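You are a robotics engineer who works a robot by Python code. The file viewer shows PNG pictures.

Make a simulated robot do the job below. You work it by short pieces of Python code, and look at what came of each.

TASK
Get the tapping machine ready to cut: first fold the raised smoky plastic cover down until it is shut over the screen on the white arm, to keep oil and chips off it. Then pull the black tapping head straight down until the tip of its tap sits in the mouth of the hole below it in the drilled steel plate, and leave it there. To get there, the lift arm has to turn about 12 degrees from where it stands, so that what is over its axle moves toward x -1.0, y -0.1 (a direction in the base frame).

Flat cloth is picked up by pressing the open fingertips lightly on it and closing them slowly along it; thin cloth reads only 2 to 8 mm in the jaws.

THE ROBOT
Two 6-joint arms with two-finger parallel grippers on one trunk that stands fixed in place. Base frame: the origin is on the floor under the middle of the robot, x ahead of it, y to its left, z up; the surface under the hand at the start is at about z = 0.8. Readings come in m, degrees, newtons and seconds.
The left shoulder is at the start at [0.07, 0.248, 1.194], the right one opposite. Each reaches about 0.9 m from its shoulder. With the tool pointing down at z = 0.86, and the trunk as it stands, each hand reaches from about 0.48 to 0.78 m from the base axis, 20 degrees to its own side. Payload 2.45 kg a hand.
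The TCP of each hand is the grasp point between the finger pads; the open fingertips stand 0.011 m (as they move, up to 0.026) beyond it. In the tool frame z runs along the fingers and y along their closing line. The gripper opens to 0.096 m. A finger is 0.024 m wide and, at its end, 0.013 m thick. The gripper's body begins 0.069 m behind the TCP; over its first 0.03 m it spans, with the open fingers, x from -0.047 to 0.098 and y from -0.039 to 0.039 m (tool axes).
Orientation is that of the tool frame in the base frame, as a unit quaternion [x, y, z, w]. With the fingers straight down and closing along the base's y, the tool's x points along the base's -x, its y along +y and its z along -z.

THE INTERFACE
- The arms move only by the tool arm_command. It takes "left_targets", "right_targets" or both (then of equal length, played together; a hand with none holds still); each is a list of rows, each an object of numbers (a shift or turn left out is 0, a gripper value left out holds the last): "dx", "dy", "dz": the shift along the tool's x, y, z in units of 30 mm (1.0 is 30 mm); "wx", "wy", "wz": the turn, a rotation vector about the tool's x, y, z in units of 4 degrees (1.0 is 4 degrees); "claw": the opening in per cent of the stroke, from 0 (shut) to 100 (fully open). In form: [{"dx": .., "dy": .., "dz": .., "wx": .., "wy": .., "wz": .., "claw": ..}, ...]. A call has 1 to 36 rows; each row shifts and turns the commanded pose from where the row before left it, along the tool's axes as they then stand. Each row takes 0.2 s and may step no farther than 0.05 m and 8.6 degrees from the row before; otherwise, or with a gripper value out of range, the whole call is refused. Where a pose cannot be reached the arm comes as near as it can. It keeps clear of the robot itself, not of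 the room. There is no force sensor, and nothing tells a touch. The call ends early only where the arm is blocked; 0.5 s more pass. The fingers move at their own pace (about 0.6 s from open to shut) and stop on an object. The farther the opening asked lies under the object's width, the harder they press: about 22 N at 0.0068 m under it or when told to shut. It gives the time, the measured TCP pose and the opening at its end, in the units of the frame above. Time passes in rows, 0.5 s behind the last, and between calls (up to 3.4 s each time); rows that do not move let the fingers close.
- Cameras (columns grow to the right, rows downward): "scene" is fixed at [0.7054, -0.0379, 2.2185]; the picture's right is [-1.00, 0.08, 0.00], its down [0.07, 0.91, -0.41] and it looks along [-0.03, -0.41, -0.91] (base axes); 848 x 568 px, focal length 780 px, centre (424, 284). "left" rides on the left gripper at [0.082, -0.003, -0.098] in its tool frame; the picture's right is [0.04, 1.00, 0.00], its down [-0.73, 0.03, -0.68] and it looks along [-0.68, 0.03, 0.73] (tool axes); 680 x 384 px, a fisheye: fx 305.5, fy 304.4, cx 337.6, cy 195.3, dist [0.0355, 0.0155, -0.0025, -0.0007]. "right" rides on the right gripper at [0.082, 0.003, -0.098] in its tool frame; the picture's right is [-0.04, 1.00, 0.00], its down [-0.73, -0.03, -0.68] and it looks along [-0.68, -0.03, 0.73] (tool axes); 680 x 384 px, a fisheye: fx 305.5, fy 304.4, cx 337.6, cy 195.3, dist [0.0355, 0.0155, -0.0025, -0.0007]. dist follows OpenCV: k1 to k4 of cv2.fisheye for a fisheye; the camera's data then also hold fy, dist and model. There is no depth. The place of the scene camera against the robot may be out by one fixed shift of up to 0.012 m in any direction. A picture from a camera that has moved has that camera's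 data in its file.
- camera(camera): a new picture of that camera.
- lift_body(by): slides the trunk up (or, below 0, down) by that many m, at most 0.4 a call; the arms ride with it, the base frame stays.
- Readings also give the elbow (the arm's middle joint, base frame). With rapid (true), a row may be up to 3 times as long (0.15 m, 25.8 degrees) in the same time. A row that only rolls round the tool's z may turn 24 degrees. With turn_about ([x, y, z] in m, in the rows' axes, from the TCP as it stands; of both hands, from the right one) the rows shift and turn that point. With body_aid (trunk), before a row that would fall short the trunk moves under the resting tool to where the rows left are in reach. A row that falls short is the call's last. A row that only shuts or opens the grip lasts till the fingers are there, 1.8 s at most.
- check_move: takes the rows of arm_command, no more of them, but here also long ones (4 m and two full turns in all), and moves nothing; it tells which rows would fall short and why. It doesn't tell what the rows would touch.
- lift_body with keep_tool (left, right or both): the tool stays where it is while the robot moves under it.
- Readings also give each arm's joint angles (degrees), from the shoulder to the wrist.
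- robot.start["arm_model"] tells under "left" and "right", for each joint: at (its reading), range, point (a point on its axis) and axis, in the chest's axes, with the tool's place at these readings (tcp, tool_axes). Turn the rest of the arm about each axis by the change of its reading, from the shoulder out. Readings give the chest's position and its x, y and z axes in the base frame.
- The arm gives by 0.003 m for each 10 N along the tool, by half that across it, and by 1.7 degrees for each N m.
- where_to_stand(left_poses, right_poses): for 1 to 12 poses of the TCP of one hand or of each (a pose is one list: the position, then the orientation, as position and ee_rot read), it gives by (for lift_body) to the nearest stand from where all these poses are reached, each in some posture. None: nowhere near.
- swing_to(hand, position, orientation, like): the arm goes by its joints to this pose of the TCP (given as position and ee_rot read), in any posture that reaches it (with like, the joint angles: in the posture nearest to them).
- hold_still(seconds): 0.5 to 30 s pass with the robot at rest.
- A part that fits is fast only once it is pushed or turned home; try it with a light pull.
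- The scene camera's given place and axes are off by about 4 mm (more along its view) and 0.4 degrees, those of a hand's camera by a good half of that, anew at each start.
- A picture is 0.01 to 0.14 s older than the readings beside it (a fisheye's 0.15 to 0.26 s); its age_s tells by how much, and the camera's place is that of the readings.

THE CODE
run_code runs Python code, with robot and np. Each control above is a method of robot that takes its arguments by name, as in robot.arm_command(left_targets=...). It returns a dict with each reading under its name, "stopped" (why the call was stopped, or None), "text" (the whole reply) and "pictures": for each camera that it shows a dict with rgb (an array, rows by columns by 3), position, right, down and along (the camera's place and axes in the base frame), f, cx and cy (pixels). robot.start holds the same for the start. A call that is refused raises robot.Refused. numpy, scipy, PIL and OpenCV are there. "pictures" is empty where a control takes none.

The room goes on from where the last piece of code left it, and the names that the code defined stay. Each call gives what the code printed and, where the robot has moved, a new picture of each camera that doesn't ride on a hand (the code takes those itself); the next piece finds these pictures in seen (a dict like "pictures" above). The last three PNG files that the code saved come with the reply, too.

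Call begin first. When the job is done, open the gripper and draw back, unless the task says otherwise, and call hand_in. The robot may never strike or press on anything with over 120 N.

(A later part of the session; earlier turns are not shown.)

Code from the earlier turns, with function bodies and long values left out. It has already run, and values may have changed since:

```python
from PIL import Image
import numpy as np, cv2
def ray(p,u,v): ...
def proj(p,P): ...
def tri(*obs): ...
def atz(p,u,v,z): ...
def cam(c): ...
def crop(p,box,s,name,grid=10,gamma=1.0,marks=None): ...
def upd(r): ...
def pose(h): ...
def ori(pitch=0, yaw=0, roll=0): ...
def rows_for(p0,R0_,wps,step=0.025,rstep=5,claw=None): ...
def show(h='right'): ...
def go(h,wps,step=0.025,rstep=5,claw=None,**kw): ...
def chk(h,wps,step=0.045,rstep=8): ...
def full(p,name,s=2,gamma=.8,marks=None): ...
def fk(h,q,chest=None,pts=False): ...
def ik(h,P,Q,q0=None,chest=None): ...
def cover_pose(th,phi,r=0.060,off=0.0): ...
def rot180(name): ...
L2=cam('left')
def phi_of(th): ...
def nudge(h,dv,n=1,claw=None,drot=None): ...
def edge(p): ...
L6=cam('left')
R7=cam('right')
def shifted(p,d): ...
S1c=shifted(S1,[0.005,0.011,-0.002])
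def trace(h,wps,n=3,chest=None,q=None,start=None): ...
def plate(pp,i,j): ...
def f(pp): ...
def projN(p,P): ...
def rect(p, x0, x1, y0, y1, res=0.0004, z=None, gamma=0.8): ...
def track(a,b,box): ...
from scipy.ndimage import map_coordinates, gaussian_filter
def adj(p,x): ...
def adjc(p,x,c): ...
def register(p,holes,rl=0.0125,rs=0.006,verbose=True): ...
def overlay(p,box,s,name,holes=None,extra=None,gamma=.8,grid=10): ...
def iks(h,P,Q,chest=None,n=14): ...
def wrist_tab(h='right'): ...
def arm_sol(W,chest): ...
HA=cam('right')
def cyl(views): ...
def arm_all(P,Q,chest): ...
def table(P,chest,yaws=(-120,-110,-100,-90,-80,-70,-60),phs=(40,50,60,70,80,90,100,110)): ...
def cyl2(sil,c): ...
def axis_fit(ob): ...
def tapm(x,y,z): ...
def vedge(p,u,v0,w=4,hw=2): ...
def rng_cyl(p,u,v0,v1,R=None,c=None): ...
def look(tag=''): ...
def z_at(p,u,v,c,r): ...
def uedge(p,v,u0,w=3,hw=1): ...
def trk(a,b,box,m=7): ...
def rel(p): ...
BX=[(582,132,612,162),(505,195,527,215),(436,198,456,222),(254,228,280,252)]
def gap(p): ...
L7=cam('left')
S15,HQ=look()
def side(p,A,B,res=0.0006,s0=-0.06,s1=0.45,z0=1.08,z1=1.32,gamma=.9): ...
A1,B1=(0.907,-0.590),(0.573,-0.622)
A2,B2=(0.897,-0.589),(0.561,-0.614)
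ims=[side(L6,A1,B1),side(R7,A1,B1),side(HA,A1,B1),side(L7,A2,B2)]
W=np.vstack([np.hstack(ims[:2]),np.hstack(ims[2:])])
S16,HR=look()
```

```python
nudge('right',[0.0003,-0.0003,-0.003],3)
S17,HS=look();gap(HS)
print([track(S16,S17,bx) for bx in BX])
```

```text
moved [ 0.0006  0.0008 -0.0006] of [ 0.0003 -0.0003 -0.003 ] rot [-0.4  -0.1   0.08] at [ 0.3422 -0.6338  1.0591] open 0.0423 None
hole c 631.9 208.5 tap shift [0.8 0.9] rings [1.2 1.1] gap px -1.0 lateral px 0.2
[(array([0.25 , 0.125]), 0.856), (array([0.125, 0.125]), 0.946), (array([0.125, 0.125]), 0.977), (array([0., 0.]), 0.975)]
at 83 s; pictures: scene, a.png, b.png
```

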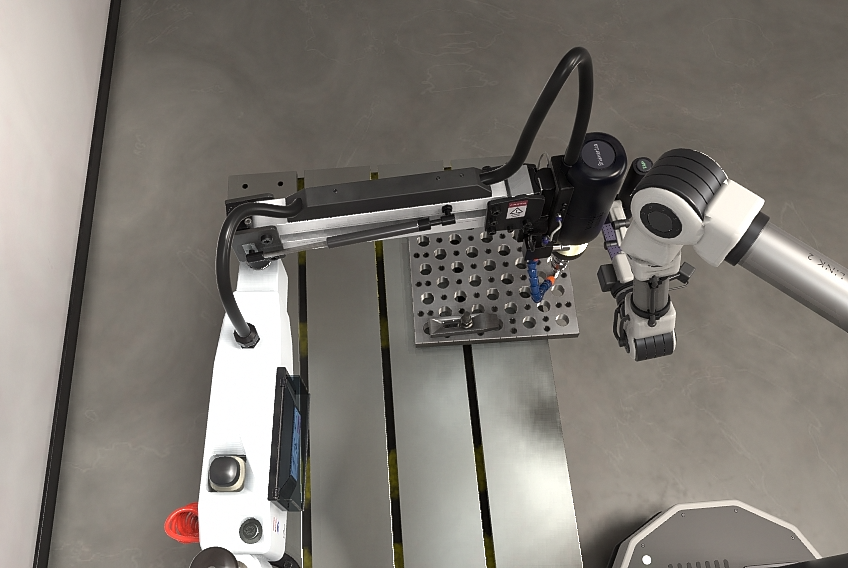

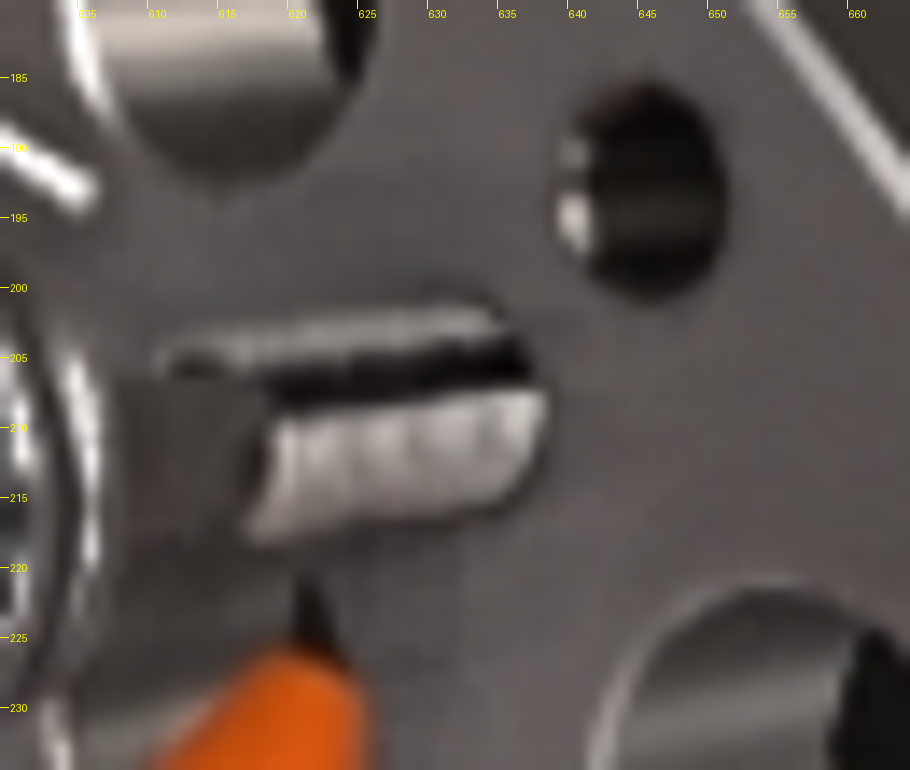

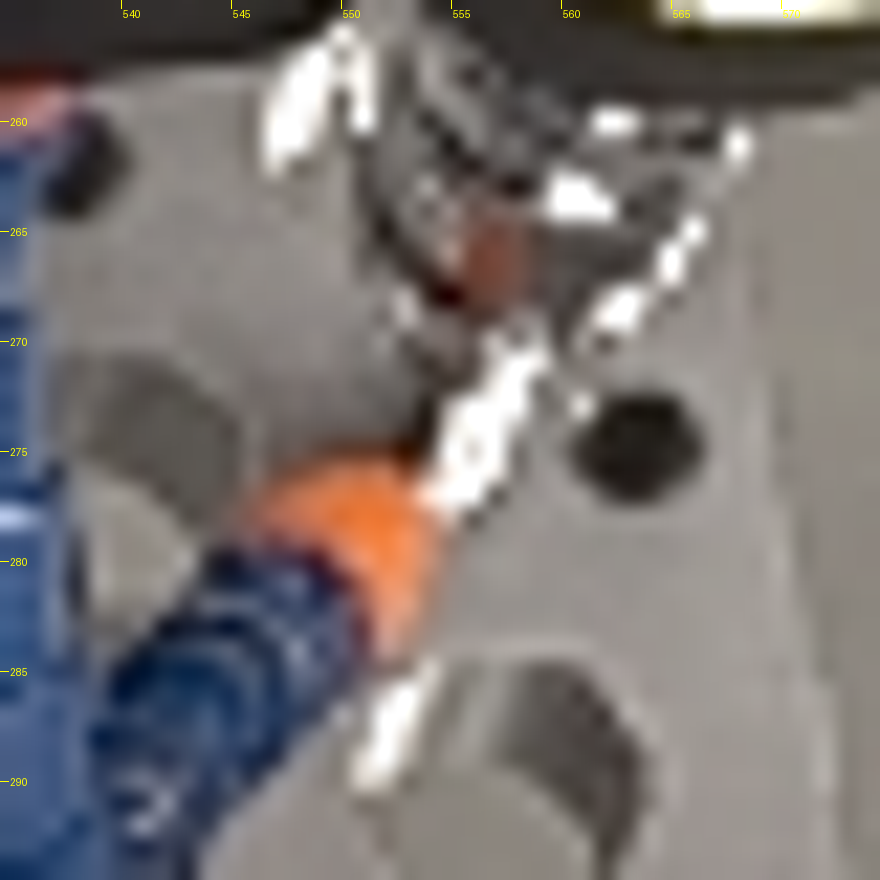

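```python
def st():
    robot.hold_still(seconds=.5);S=cam('scene');Hh=cam('right');gap(Hh);print('   scene',[tuple(map(float,track(S17,S,bx)[0])) for bx in BX],'tool z',pose('right')[1].apply([0,0,1]).round(3));return S,Hh
res=[]
for dv in ([0.0015,-0.001,0],[0.0012,-0.001,0],[-0.0012,0.001,0]):
    nudge('right',dv,2);res.append(st())
W=np.vstack([p['rgb'][190:228,585:665] for p in [HS]+[r[1] for r in res]]);W=(255*(W/255.)**.9).astype(np.uint8)
Image.fromarray(W).resize((W.shape[1]*8,W.shape[0]*8),Image.BICUBIC).save('a.png')
```

```text
moved [ 0.0004 -0.0004 -0.0001] of [ 0.0015 -0.001   0.    ] rot [-0.09  0.16 -0.16] at [ 0.3426 -0.6342  1.059 ] open 0.0423 None
hole c 633.5 209.1 tap shift [1.9 1.6] rings [1.2 1.7] gap px -0.5 lateral px 0.1
   scene [(-1.0, -0.75), (-1.0, -0.375), (-0.875, -0.25), (-0.75, 0.0)] tool z [ 0.083 -0.996 -0.03 ]
moved [ 0.0011 -0.0011  0.    ] of [ 0.0012 -0.001   0.    ] rot [-0.    0.   -0.16] at [ 0.3437 -0.6353  1.059 ] open 0.0423 None
hole c 634.2 209.3 tap shift [2.7 1.8] rings [1.7 2.1] gap px -0.6 lateral px 0.1
   scene [(-1.0, -0.75), (-1.0, -0.375), (-1.0, -0.25), (-0.875, 0.0)] tool z [ 0.08  -0.996 -0.03 ]
moved [ 0.0001 -0.0001  0.    ] of [-0.0012  0.001   0.    ] rot [0. 0. 0.] at [ 0.3438 -0.6354  1.059 ] open 0.0423 None
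hole c 634.3 209.2 tap shift [2.8 1.8] rings [1.7 2. ] gap px -0.6 lateral px -0.0
   scene [(-1.125, -0.875), (-1.125, -0.375), (-1.125, -0.25), (-0.875, 0.0)] tool z [ 0.08  -0.996 -0.03 ]
at 86 s; pictures: scene, a.png
```

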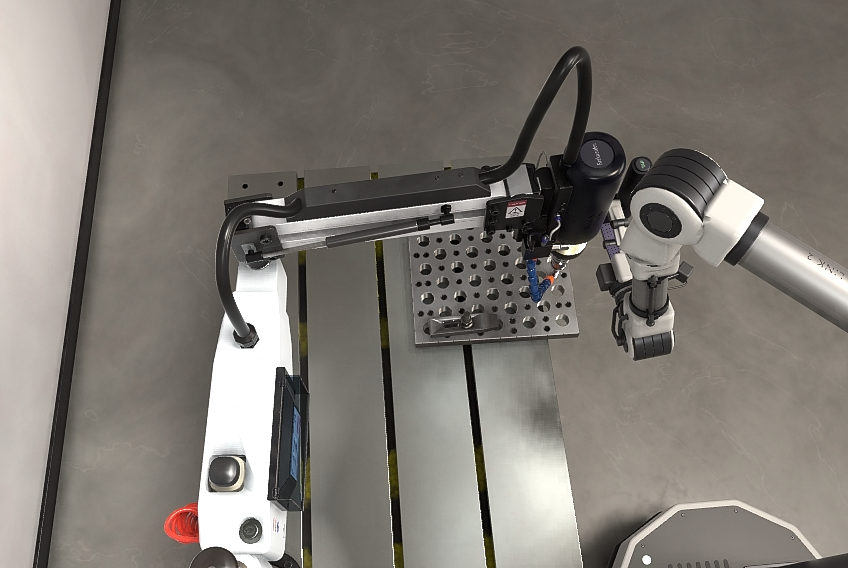

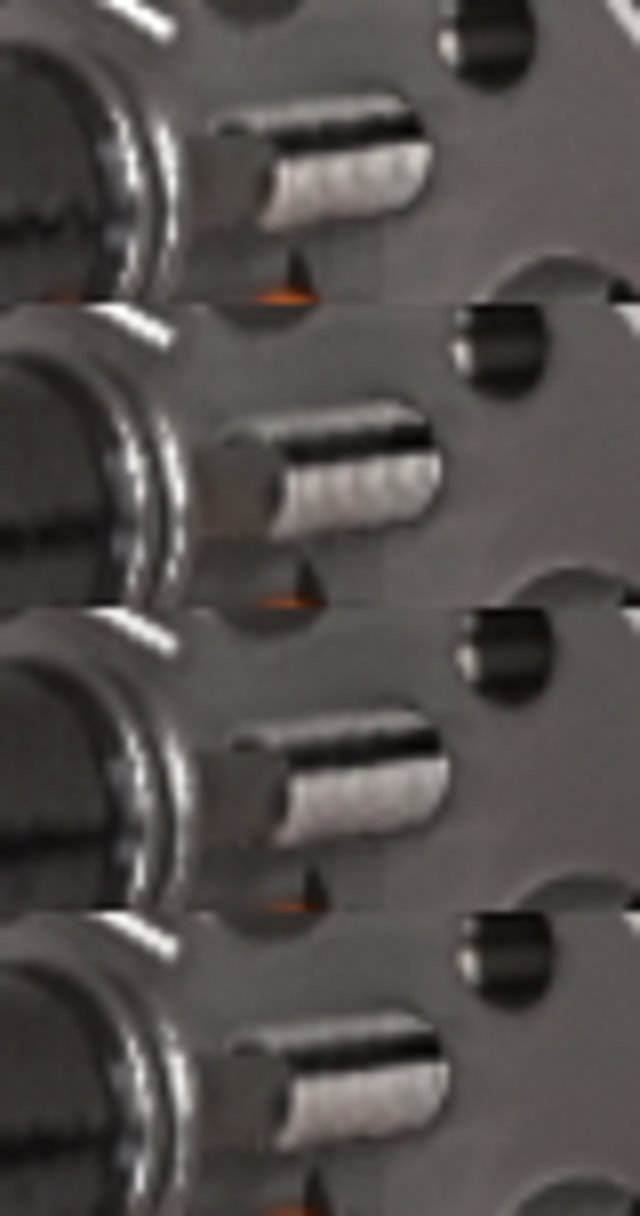

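```python
nudge('right',[-0.001,0.0008,0],2);res.append(st())
```

```text
moved [-0.0001  0.0001  0.    ] of [-0.001   0.0008  0.    ] rot [ 0.   -0.08  0.24] at [ 0.3437 -0.6353  1.059 ] open 0.0423 None
hole c 634.1 208.9 tap shift [2.4 1.5] rings [1.5 1.8] gap px -0.4 lateral px 0.0
   scene [(-1.125, -0.625), (-1.0, -0.375), (-1.0, -0.25), (-0.875, 0.0)] tool z [ 0.085 -0.996 -0.03 ]
at 87 s; pictures: scene
```

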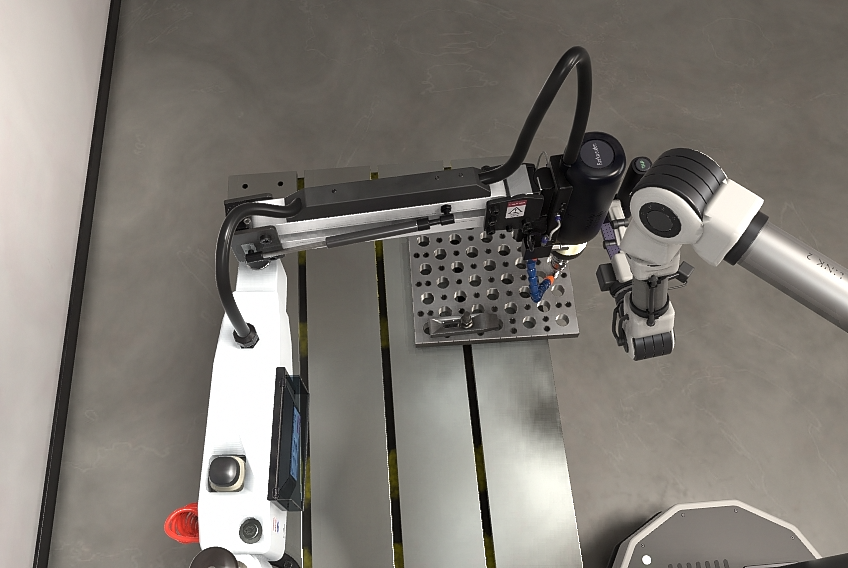

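```python
nudge('right',[-0.001,0.0004,0],2);res.append(st())
```

```text
moved [-0.0001  0.0002  0.    ] of [-0.001   0.0004  0.    ] rot [ 0.   -0.    0.16] at [ 0.3436 -0.6351  1.059 ] open 0.0423 None
hole c 633.6 208.8 tap shift [1.9 1.4] rings [1.3 1.7] gap px -0.4 lateral px 0.0
   scene [(-1.125, -0.25), (-1.0, -0.125), (-0.875, -0.25), (-0.875, 0.0)] tool z [ 0.088 -0.996 -0.03 ]
at 88 s; pictures: scene
```

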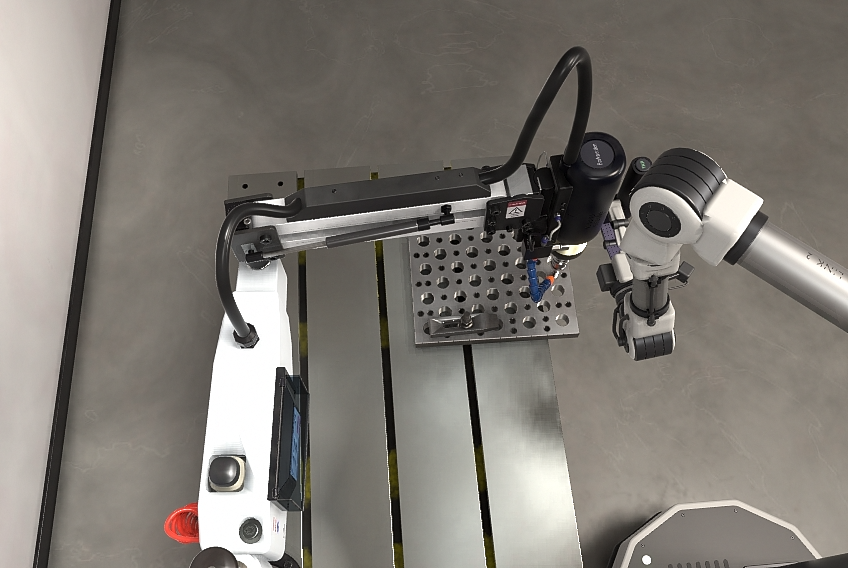

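```python
S18=cam('scene');L8=cam('left')
crop(S18,(230,190,310,275),10,'a.png',gamma=.5,grid=5);crop(S18,(470,180,560,250),10,'b.png',gamma=.5,grid=5)
def line_fit(p,A,B,s0,s1,zf,w=0.008):
    # follow a horizontal-ish edge on the rectified side plane
    res=0.0005;a=side(p,A,B,res=res,s0=s0,s1=s1,z0=1.08,z1=1.32,gamma=1).astype(float).mean(2)
    g=np.abs(np.gradient(gaussian_filter(a,(1.5,3)),axis=0));ss=s0+res*np.arange(a.shape[1]);zs=[]
    for k,s_ in enumerate(ss):
        c=int((1.32-zf(s_))/res);m=int(w/res);i=c-m+int(np.argmax(g[c-m:c+m,k]));zs.append(1.32-i*res)
    zs=np.array(zs);pf=np.polyfit(ss,zs,1)
    for _ in range(3):
        ok=np.abs(np.polyval(pf,ss)-zs)<0.001;pf=np.polyfit(ss[ok],zs[ok],1)
    return round(np.degrees(np.arctan(pf[0])),2),round(pf[1],4),round(ok.mean(),2)
print('before, upper edge of upper link')
print('L6',line_fit(L6,A1,B1,0.05,0.16,lambda s:1.217+.16*s),'L2',line_fit(L2,(0.899,-0.589),(0.564,-0.614),0.05,0.13,lambda s:1.217+.16*s),'HA',line_fit(HA,A1,B1,0.27,0.32,lambda s:1.214+.16*s,w=.004),line_fit(HA,A1,B1,0.12,0.2,lambda s:1.214+.16*s,w=.004))
print('before, lower edge of lower link')
print('L6',line_fit(L6,A1,B1,0.03,0.14,lambda s:1.127+.16*s),'HA',line_fit(HA,A1,B1,0.13,0.28,lambda s:1.120+.16*s,w=.005))
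for p in (L7,L8): print('now',line_fit(p,A2,B2,0.05,0.31,lambda s:1.217-.025*s),line_fit(p,A2,B2,0.03,0.32,lambda s:1.125-.025*s))
```

```text
before, upper edge of upper link
L6 (np.float64(8.82), np.float64(1.2188), np.float64(1.0)) L2 (np.float64(8.71), np.float64(1.2184), np.float64(1.0)) HA (np.float64(8.62), np.float64(1.2192), np.float64(1.0)) (np.float64(6.72), np.float64(1.2237), np.float64(0.61))
before, lower edge of lower link
L6 (np.float64(9.55), np.float64(1.1276), np.float64(0.96)) HA (np.float64(8.95), np.float64(1.1178), np.float64(0.94))
now (np.float64(-1.42), np.float64(1.2158), np.float64(0.98)) (np.float64(-1.05), np.float64(1.1255), np.float64(0.94))
now (np.float64(-1.73), np.float64(1.2159), np.float64(1.0)) (np.float64(-1.42), np.float64(1.1257), np.float64(0.92))
at 88 s; pictures: a.png, b.png
```

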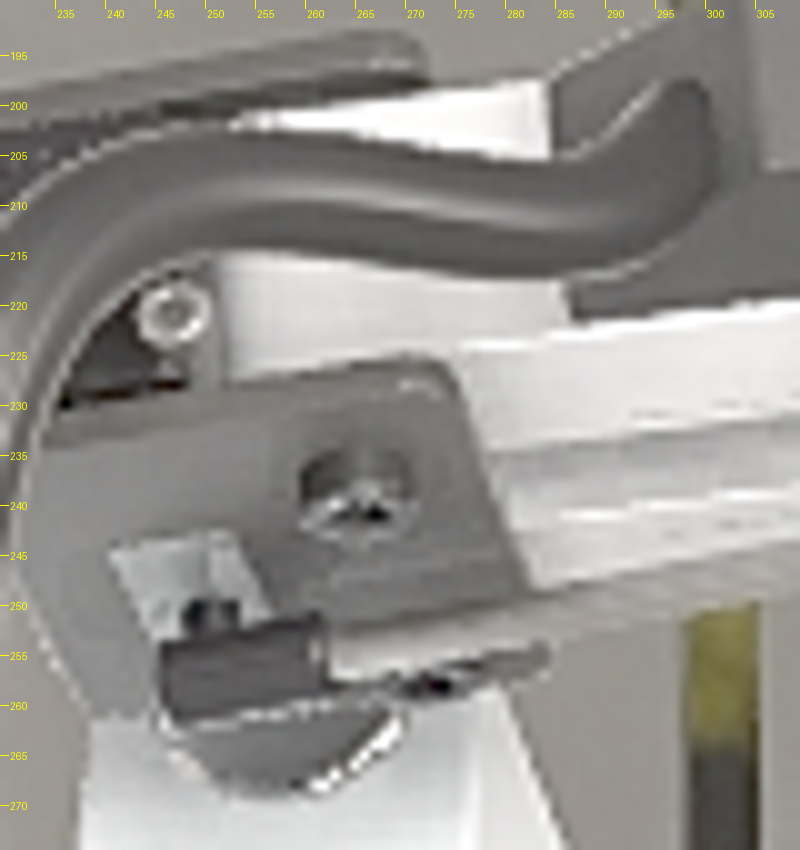

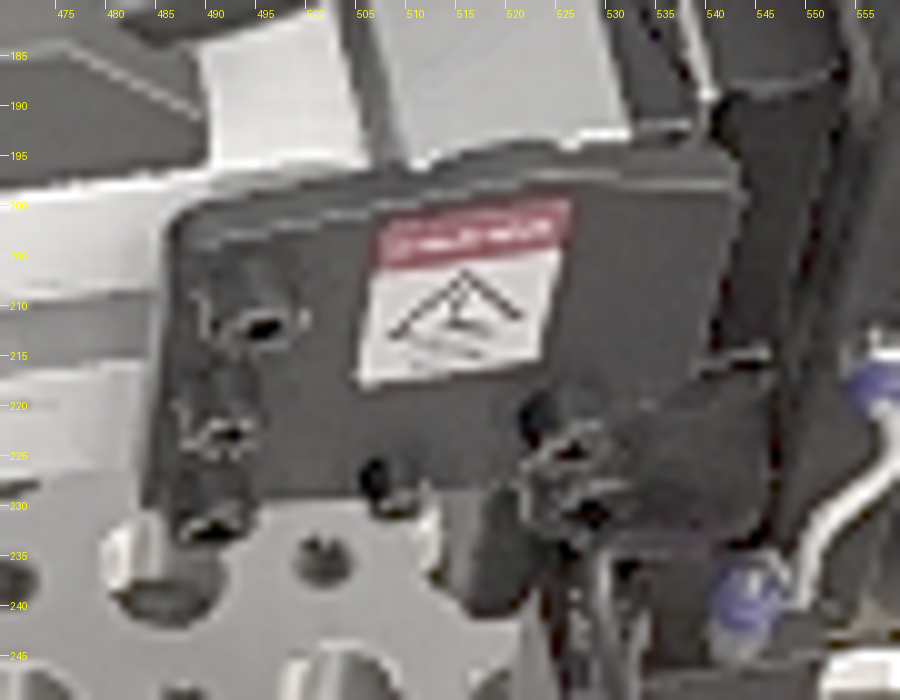

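```python
nudge('right',[0.0005,0,0.004],4);res.append(st())
crop(res[-1][1],(600,180,665,235),14,'a.png',grid=5)
```

```text
moved [-0.0003  0.0003  0.0002] of [0.0005 0.     0.004 ] rot [ 0.23  0.25 -0.07] at [ 0.3433 -0.6348  1.0592] open 0.0423 None
hole c 632.5 208.4 tap shift [1.1 0.9] rings [0.8 1.3] gap px -0.7 lateral px 0.1
   scene [(-1.125, -0.25), (-0.875, -0.25), (-0.875, -0.25), (-0.75, 0.0)] tool z [ 0.086 -0.996 -0.034]
at 90 s; pictures: scene, a.png
```

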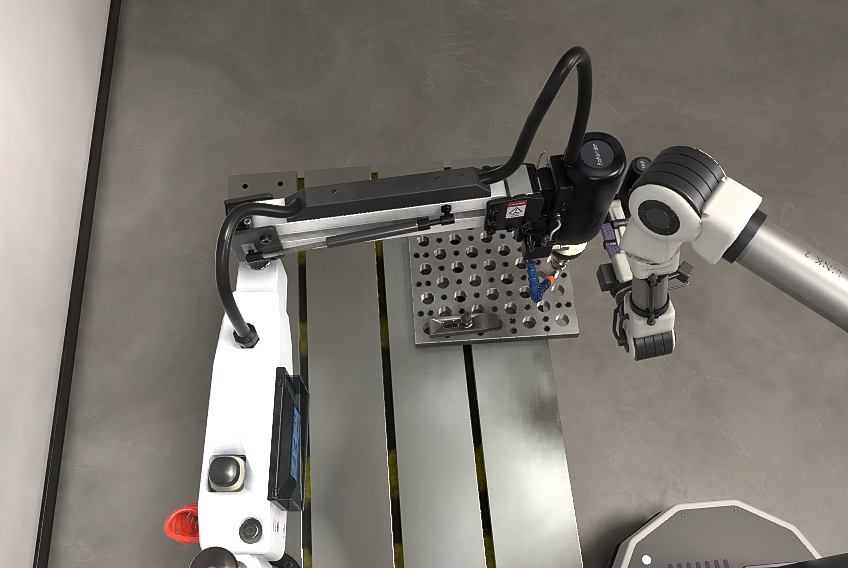

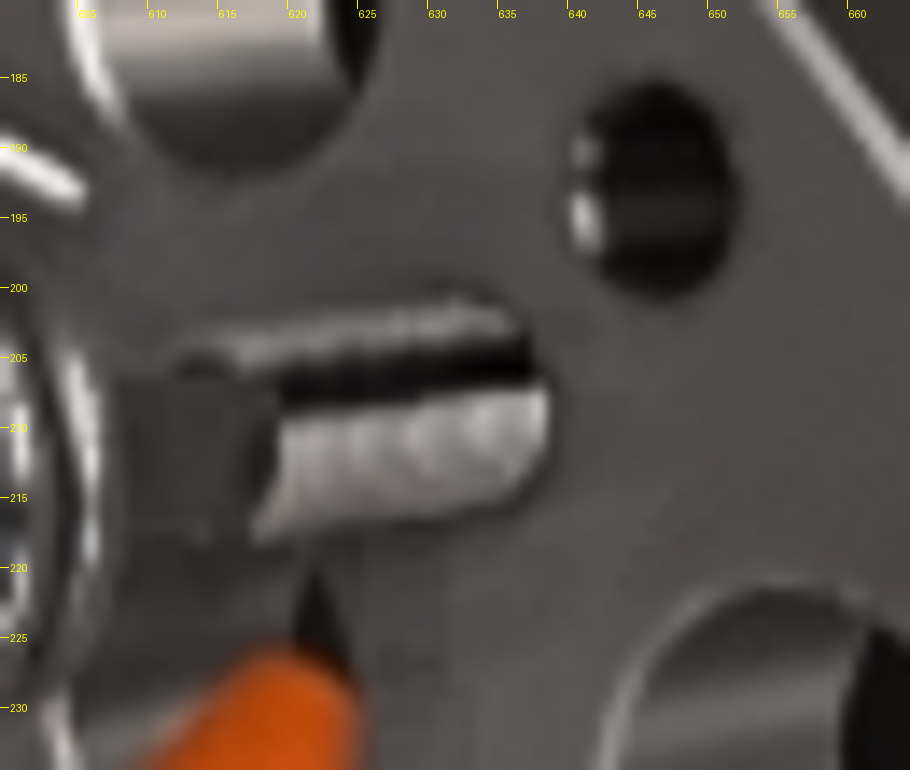

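```python
k0=len(res)
for dv in ([0.0028,-0.0018,0],[-0.0028,0.0018,0],[0.0016,0.0024,0],[-0.0032,-0.0048,0],[0.0016,0.0024,0]):
    nudge('right',dv,3);res.append(st())
W=np.vstack([r[1]['rgb'][194:226,590:665] for r in res[k0-1:]]);W=(255*(W/255.)**.9).astype(np.uint8)
Image.fromarray(W).resize((W.shape[1]*7,W.shape[0]*7),Image.BICUBIC).save('a.png')
```

```text
moved [ 0.0003 -0.0026 -0.0002] of [ 0.0028 -0.0018  0.    ] rot [ 0.08 -0.07 -0.25] at [ 0.3436 -0.6374  1.059 ] open 0.0423 None
hole c 633.0 209.3 tap shift [1.3 1.8] rings [0.5 1.5] gap px -0.4 lateral px 0.1
   scene [(-1.25, -1.0), (-1.0, -1.0), (-0.875, -0.75), (-0.875, -0.125)] tool z [ 0.082 -0.996 -0.036]
moved [0.     0.0004 0.    ] of [-0.0028  0.0018  0.    ] rot [0.16 0.17 0.16] at [ 0.3436 -0.637   1.059 ] open 0.0423 None
hole c 632.6 208.1 tap shift [1.1 0.6] rings [0.5 0.9] gap px -0.6 lateral px 0.1
   scene [(-1.0, -0.875), (-1.0, -0.625), (-1.0, -0.375), (-0.875, 0.0)] tool z [ 0.085 -0.996 -0.038]
moved [ 0.0007  0.001  -0.0002] of [0.0016 0.0024 0.    ] rot [0. 0. 0.] at [ 0.3443 -0.636   1.0588] open 0.0423 None
hole c 631.5 207.1 tap shift [ 0.1 -0.3] rings [0.3 0.4] gap px -0.7 lateral px 0.0
   scene [(-1.0, 0.0), (-0.875, 0.0), (-0.875, -0.125), (-0.75, 0.0)] tool z [ 0.085 -0.996 -0.038]
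moved [-0.0001 -0.0005  0.    ] of [-0.0032 -0.0048  0.    ] rot [ 0.09 -0.16  0.16] at [ 0.3442 -0.6365  1.0588] open 0.0423 None
hole c 632.2 207.8 tap shift [0.9 0.2] rings [0.4 0.4] gap px -0.8 lateral px 0.2
   scene [(-0.875, -1.0), (-0.75, -0.625), (-0.625, -0.5), (-0.625, -0.125)] tool z [ 0.088 -0.995 -0.04 ]
moved [-0.0009 -0.0001  0.0016] of [0.0016 0.0024 0.    ] rot [-0.09  0.08 -0.08] at [ 0.3433 -0.6366  1.0604] open 0.0423 None
hole c 632.1 208.7 tap shift [0.7 1.1] rings [0.5 1. ] gap px -0.7 lateral px 0.2
   scene [(-0.75, -1.0), (-0.5, -0.625), (-0.5, -0.5), (-0.375, -0.125)] tool z [ 0.086 -0.996 -0.038]
at 97 s; pictures: scene, a.png
```

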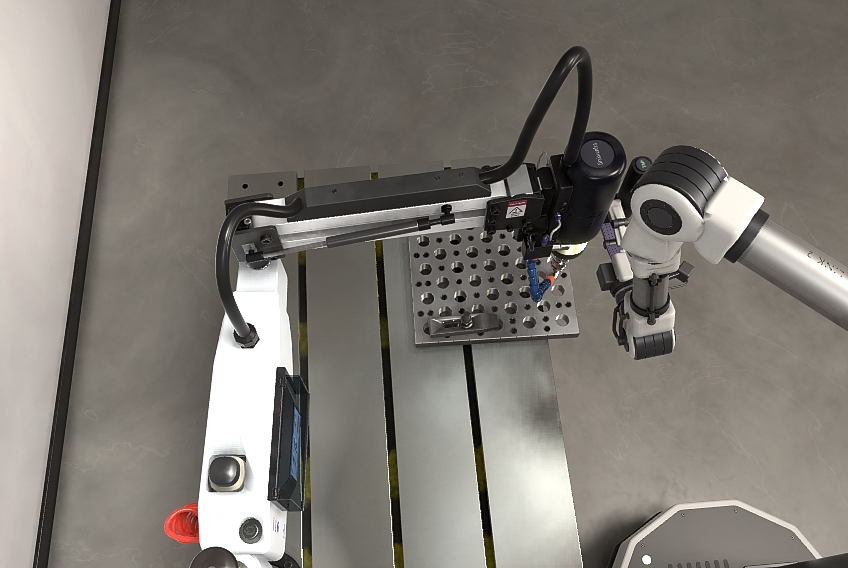

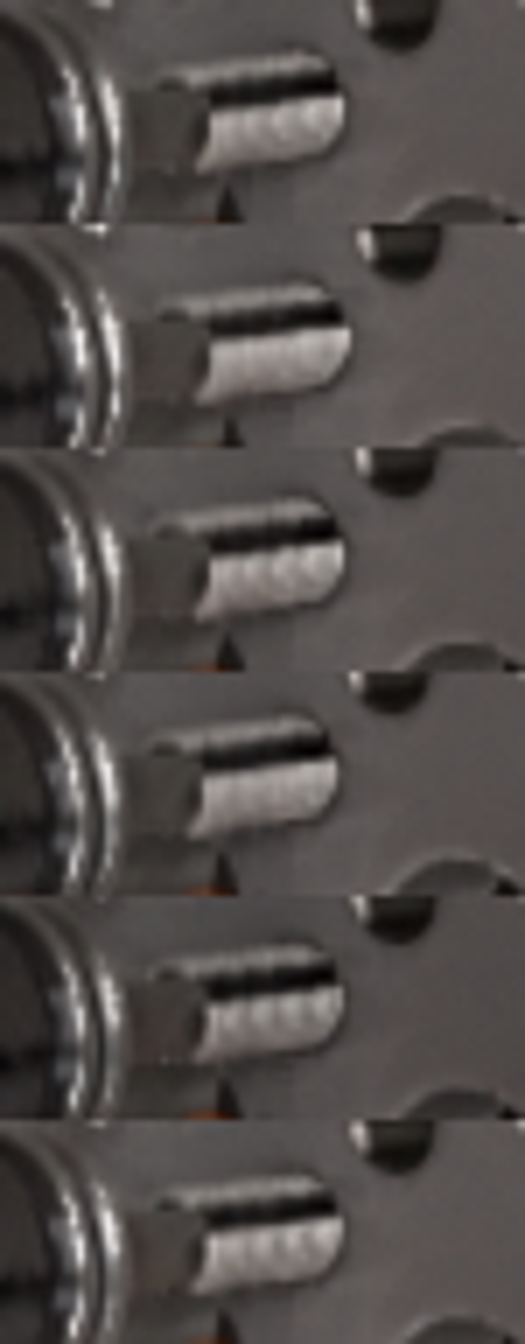

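```python
S19=res[-1][0]
r=upd(robot.arm_command(right_targets=[dict(claw=44),dict(claw=50),dict(claw=56),dict(claw=62),dict(claw=62)]));show()
robot.hold_still(seconds=2);res.append(st())
full(res[-1][1],'a.png',gamma=.6);crop(res[-1][1],(600,180,665,235),14,'b.png',grid=5)
```

```text
right [ 0.3438 -0.6356  1.0565] z [ 0.085 -0.995 -0.058] x [-0.996 -0.085  0.   ] open 0.0597 q [101.5, 43.1, 0.0, 117.0, -135.3, -105.6, 97.3] elbow [0.3447, -0.5053, 1.3739] chest [0.0059, -0.0022, 1.3496] stopped None
hole c 627.3 202.7 tap shift [-3.8 -4.7] rings [-4. -4.] gap px -1.0 lateral px -0.0
   scene [(-0.75, -1.0), (-0.5, -0.625), (-0.5, -0.5), (-0.375, 0.0)] tool z [ 0.085 -0.995 -0.058]
at 101 s; pictures: scene, a.png, b.png
```

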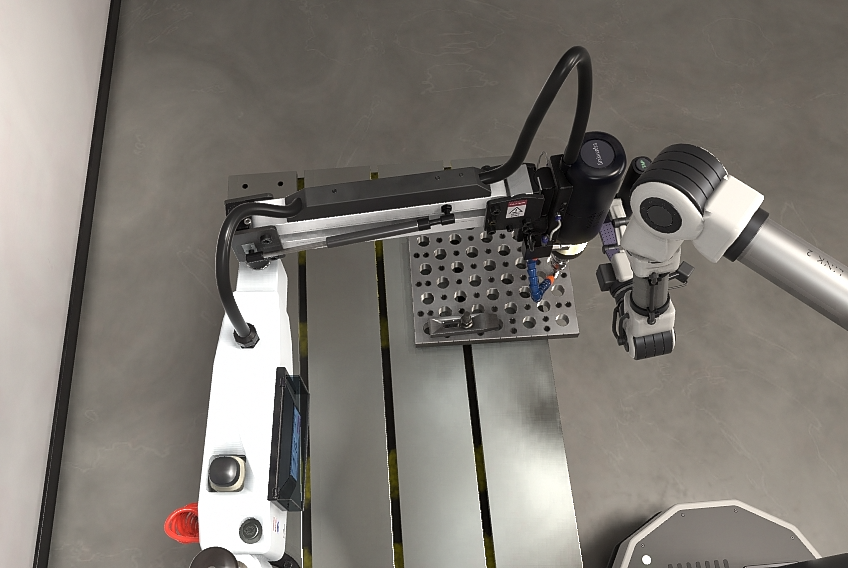

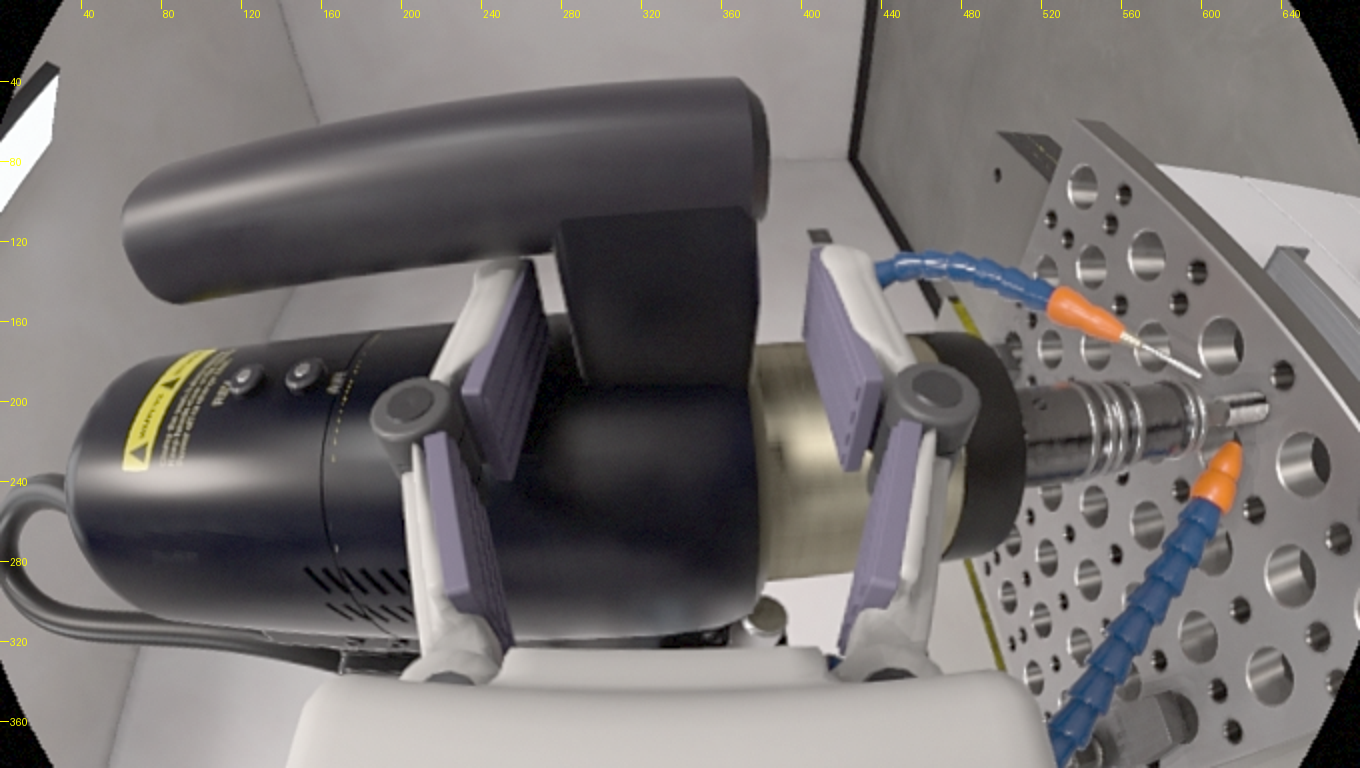

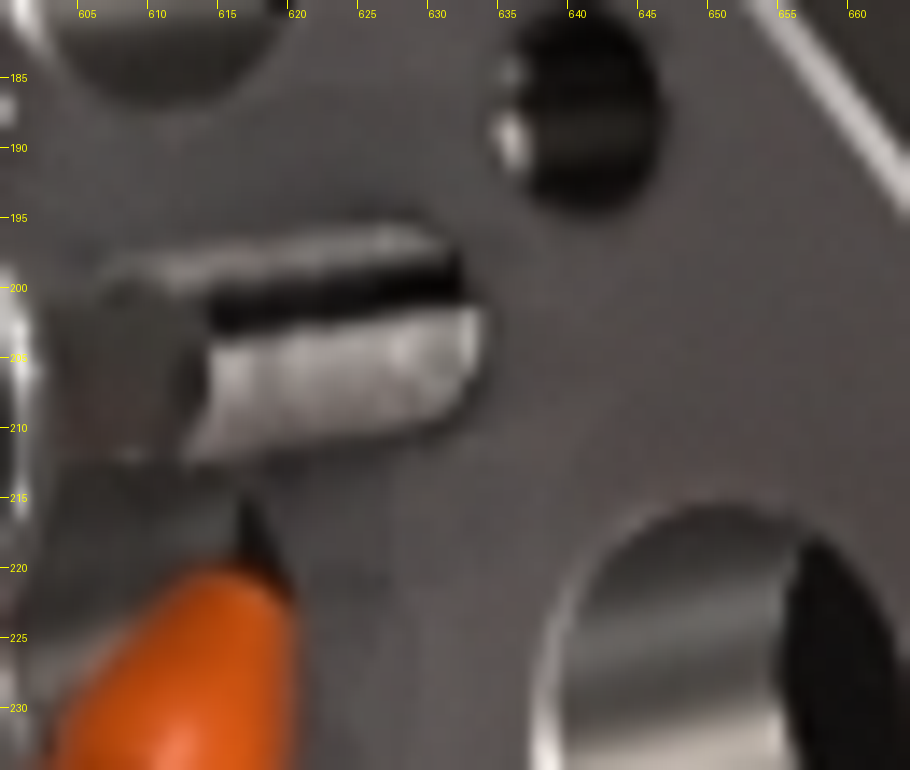

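```python
p,R=pose('right');zt=R.apply([0,0,1]);zt[2]=0
nudge('right',-0.02*zt+[-0.0008,0,0.0015],8)
nudge('right',-0.055*zt,6)
robot.hold_still(seconds=.5)
S20=cam('scene');HT=cam('right');print([tuple(map(float,track(S17,S20,bx)[0])) for bx in BX]);show()
full(HT,'a.png',gamma=.6)
wp=[([0.36,-0.53,1.07],ori(65,-92,-90)),([0.39,-0.50,1.07],ori(50,-92,-45)),([0.45,-0.4913,1.0719],ori(46,-95))]
trace('right',wp,n=2);chk('right',wp)
```

```text
moved [-0.0043  0.0204  0.0026] of [-0.0025  0.0199  0.0015] rot [0. 0. 0.] at [ 0.3395 -0.6152  1.0591] open 0.0597 None
moved [-0.004   0.0549  0.    ] of [-0.0047  0.0547 -0.    ] rot [0. 0. 0.] at [ 0.3355 -0.5603  1.0591] open 0.0597 None
[(-0.75, -1.0), (-0.5, -0.625), (-0.625, -0.375), (-0.375, 0.0)]
right [ 0.3355 -0.5603  1.0591] z [ 0.085 -0.995 -0.058] x [-0.996 -0.085  0.   ] open 0.0597 q [97.8, 27.2, 0.0, 123.8, -119.1, -103.6, 111.5] elbow [0.4037, -0.4203, 1.3684] chest [0.007, -0.0033, 1.3486] stopped None
[ 0.348 -0.545  1.065] [ 106.3   25.8    0.   126.5 -116.8  -92.   106.7] 0.0 el [ 0.41 -0.42  1.41] wr [ 0.34 -0.34  1.12] cam [ 0.26 -0.45  1.09]
[ 0.36 -0.53  1.07] [ 114.6   26.     0.   127.8 -113.6  -80.7  100.7] 0.0 el [ 0.39 -0.42  1.46] wr [ 0.37 -0.34  1.16] cam [ 0.28 -0.44  1.11]
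[ 0.375 -0.515  1.07 ] [ 119.    24.9    0.   126.9 -110.   -72.1  118. ] 0.0 el [ 0.39 -0.41  1.49] wr [ 0.39 -0.34  1.18] cam [ 0.31 -0.41  1.1 ]
[ 0.39 -0.5   1.07] [ 123.    25.3    0.   127.2 -110.   -65.   137.2] 0.0 el [ 0.37 -0.41  1.51] wr [ 0.4  -0.34  1.2 ] cam [ 0.34 -0.39  1.09]
[ 0.42  -0.496  1.071] [ 123.3   22.1    0.   121.2 -102.7  -59.9  153.7] 0.0 el [ 0.38 -0.39  1.51] wr [ 0.43 -0.34  1.21] cam [ 0.4  -0.37  1.08]
[ 0.45  -0.491  1.072] [123.3  20.    0.  115.5 -96.2 -55.8 170. ] 0.0 el [ 0.38 -0.38  1.52] wr [ 0.46 -0.34  1.22] cam [ 0.46 -0.36  1.08]
15 every row is in reach
at 105 s; pictures: scene, a.png
```

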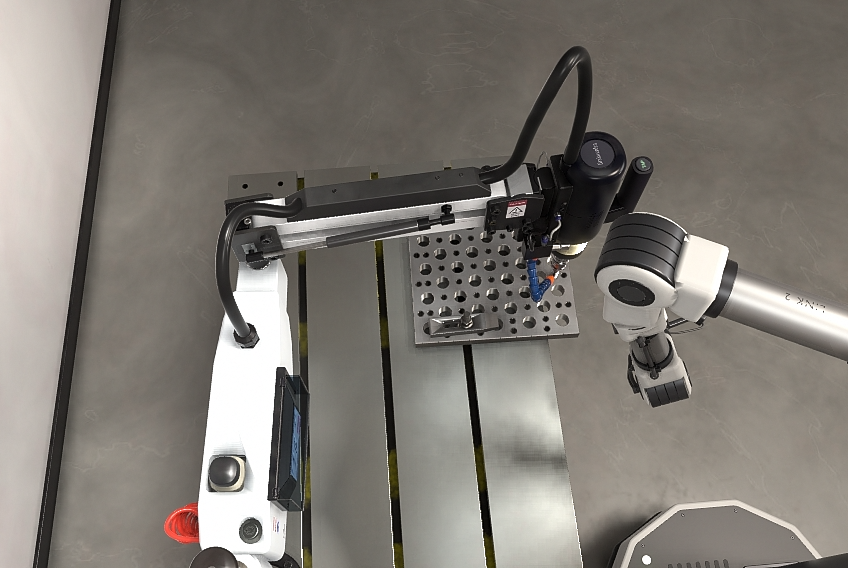

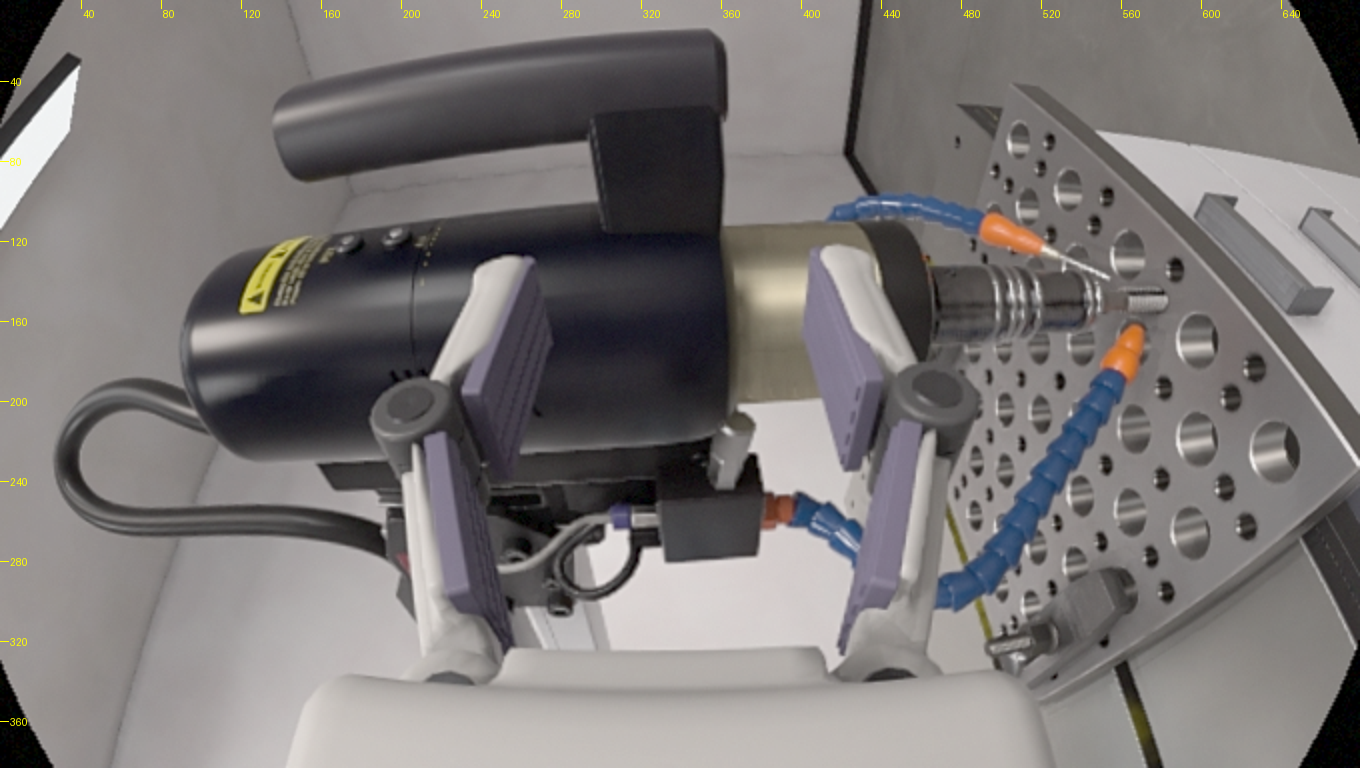

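```python
wp=[([0.36,-0.53,1.07],ori(65,-92,-90)),([0.39,-0.50,1.09],ori(50,-92,-45)),([0.4498,-0.4913,1.1319],ori(46,-95))]
go('right',wp,claw=100)
robot.hold_still(seconds=.6);HA2=cam('right')
wp=[([0.44,-0.49,1.0],ori(25,-85)),([0.43,-0.50,0.885],ori(18,-82))]
trace('right',wp,n=1);chk('right',wp)
Image.fromarray(np.vstack([side(HA,A1,B1,s0=0.1),side(HA2,A2,B2,s0=0.1)])).save('a.png');full(HA2,'b.png',gamma=.6)
```

```text
right [ 0.4486 -0.4932  1.131 ] z [-0.065 -0.72  -0.691] x [ 0.063  0.688 -0.723] open 0.0954 q [133.2, 22.0, 0.0, 119.5, -93.0, -59.7, 163.7] elbow [0.3473, -0.3888, 1.5638] chest [0.0072, -0.0031, 1.3486] stopped None
 err [-0.0012 -0.0019 -0.0009] [-0.27  0.01 -0.19]
[ 0.44 -0.49  1.  ] [ 121.6   34.4    0.   115.5 -110.8  -39.8  162.8] 0.0 el [ 0.35 -0.46  1.48] wr [ 0.43 -0.4   1.19] cam [ 0.43 -0.37  1.05]
[ 0.43  -0.5    0.885] [ 103.6   34.     0.   103.5 -123.6  -25.4  172. ] 0.0019 el [ 0.38 -0.46  1.39] wr [ 0.42 -0.44  1.08] cam [ 0.41 -0.39  0.95]
6 every row is in reach
at 112 s; pictures: scene, a.png, b.png
```

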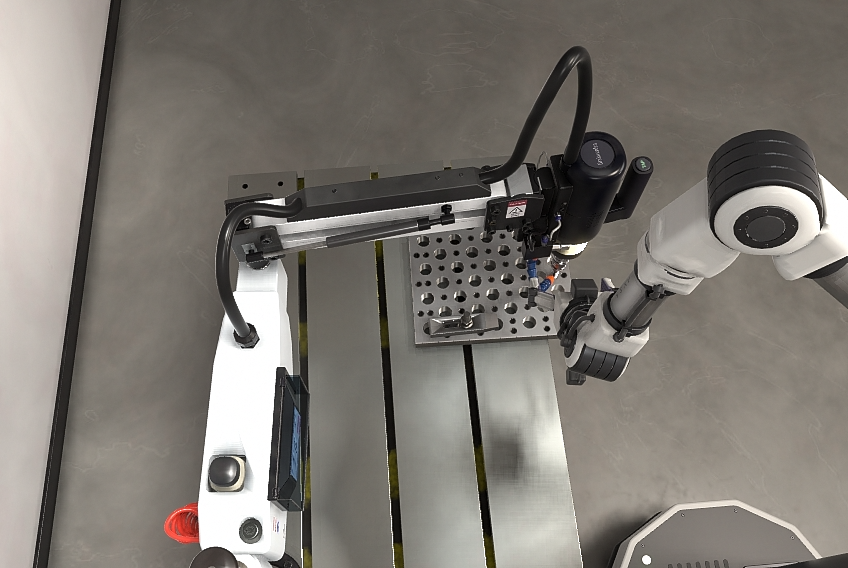

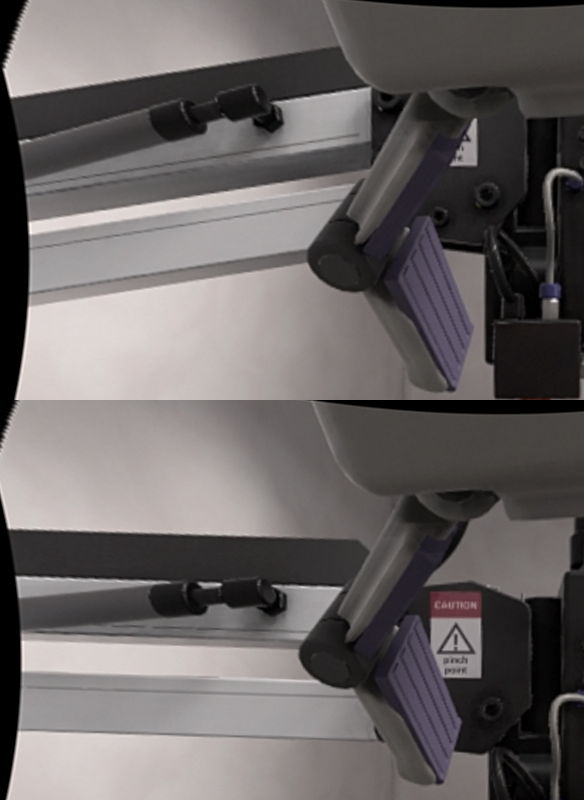

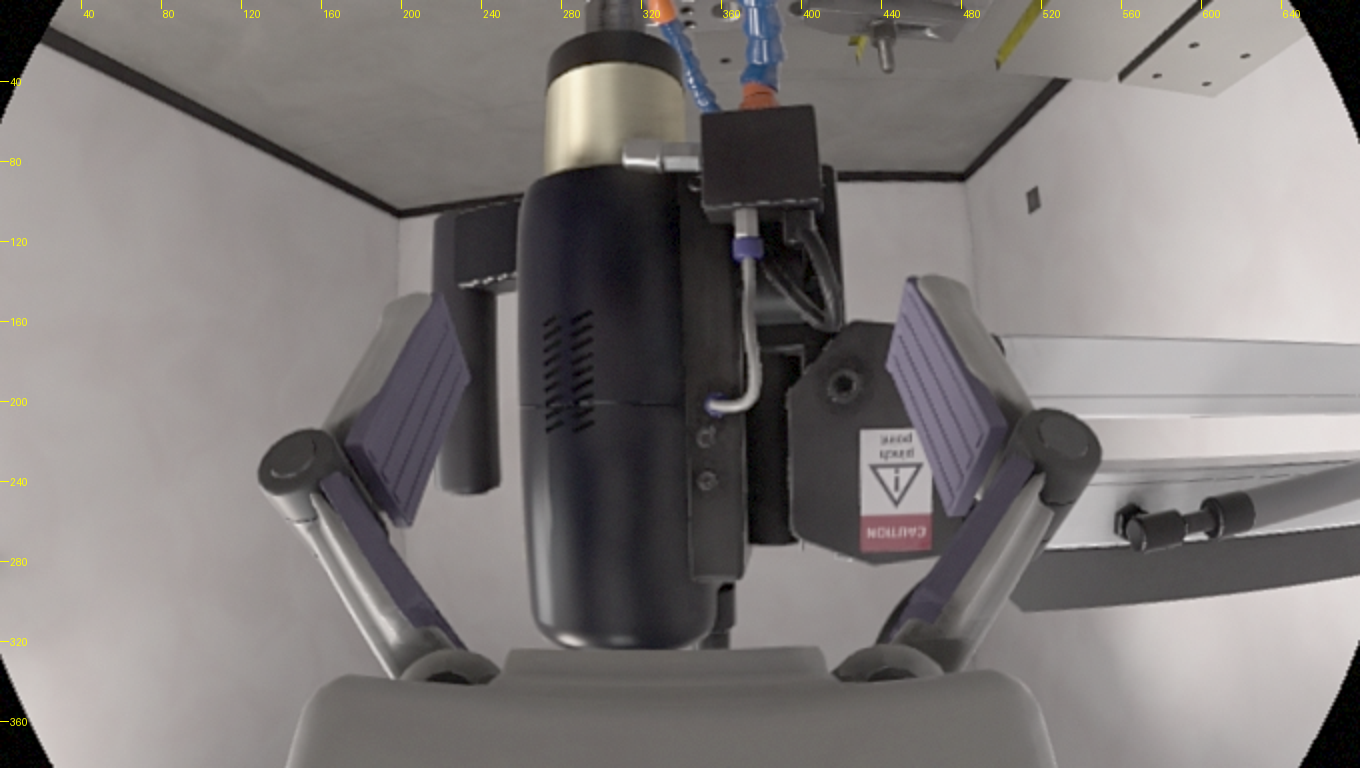

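```python
print(line_fit(HA2,A2,B2,0.12,0.32,lambda s:1.125-.03*s,w=.005),line_fit(HA,A1,B1,0.13,0.28,lambda s:1.126+.155*s,w=.003))
go('right',[([0.44,-0.49,1.0],ori(25,-85)),([0.43,-0.50,0.885],ori(16,-81))])
robot.hold_still(seconds=.6);W1=cam('right');full(W1,'a.png')
u,v=proj(W1,[0.4005,-0.651,0.835]);u=int(u);v=int(v);crop(W1,(u-40,v-35,u+40,v+55),11,'b.png',gamma=.7)
```

```text
(np.float64(-1.1), np.float64(1.1231), np.float64(0.91)) (np.float64(8.74), np.float64(1.1274), np.float64(1.0))
right [ 0.433  -0.5011  0.8847] z [ 0.045 -0.272 -0.961] x [-0.156  0.949 -0.275] open 0.0954 q [104.4, 35.6, 0.0, 103.1, -123.3, -23.5, 168.6] elbow [0.3715, -0.4667, 1.3954] chest [0.0074, -0.0038, 1.3486] stopped None
 err [ 0.003  -0.0011 -0.0003] [0.02 0.   0.34]
at 116 s; pictures: scene, a.png, b.png
```

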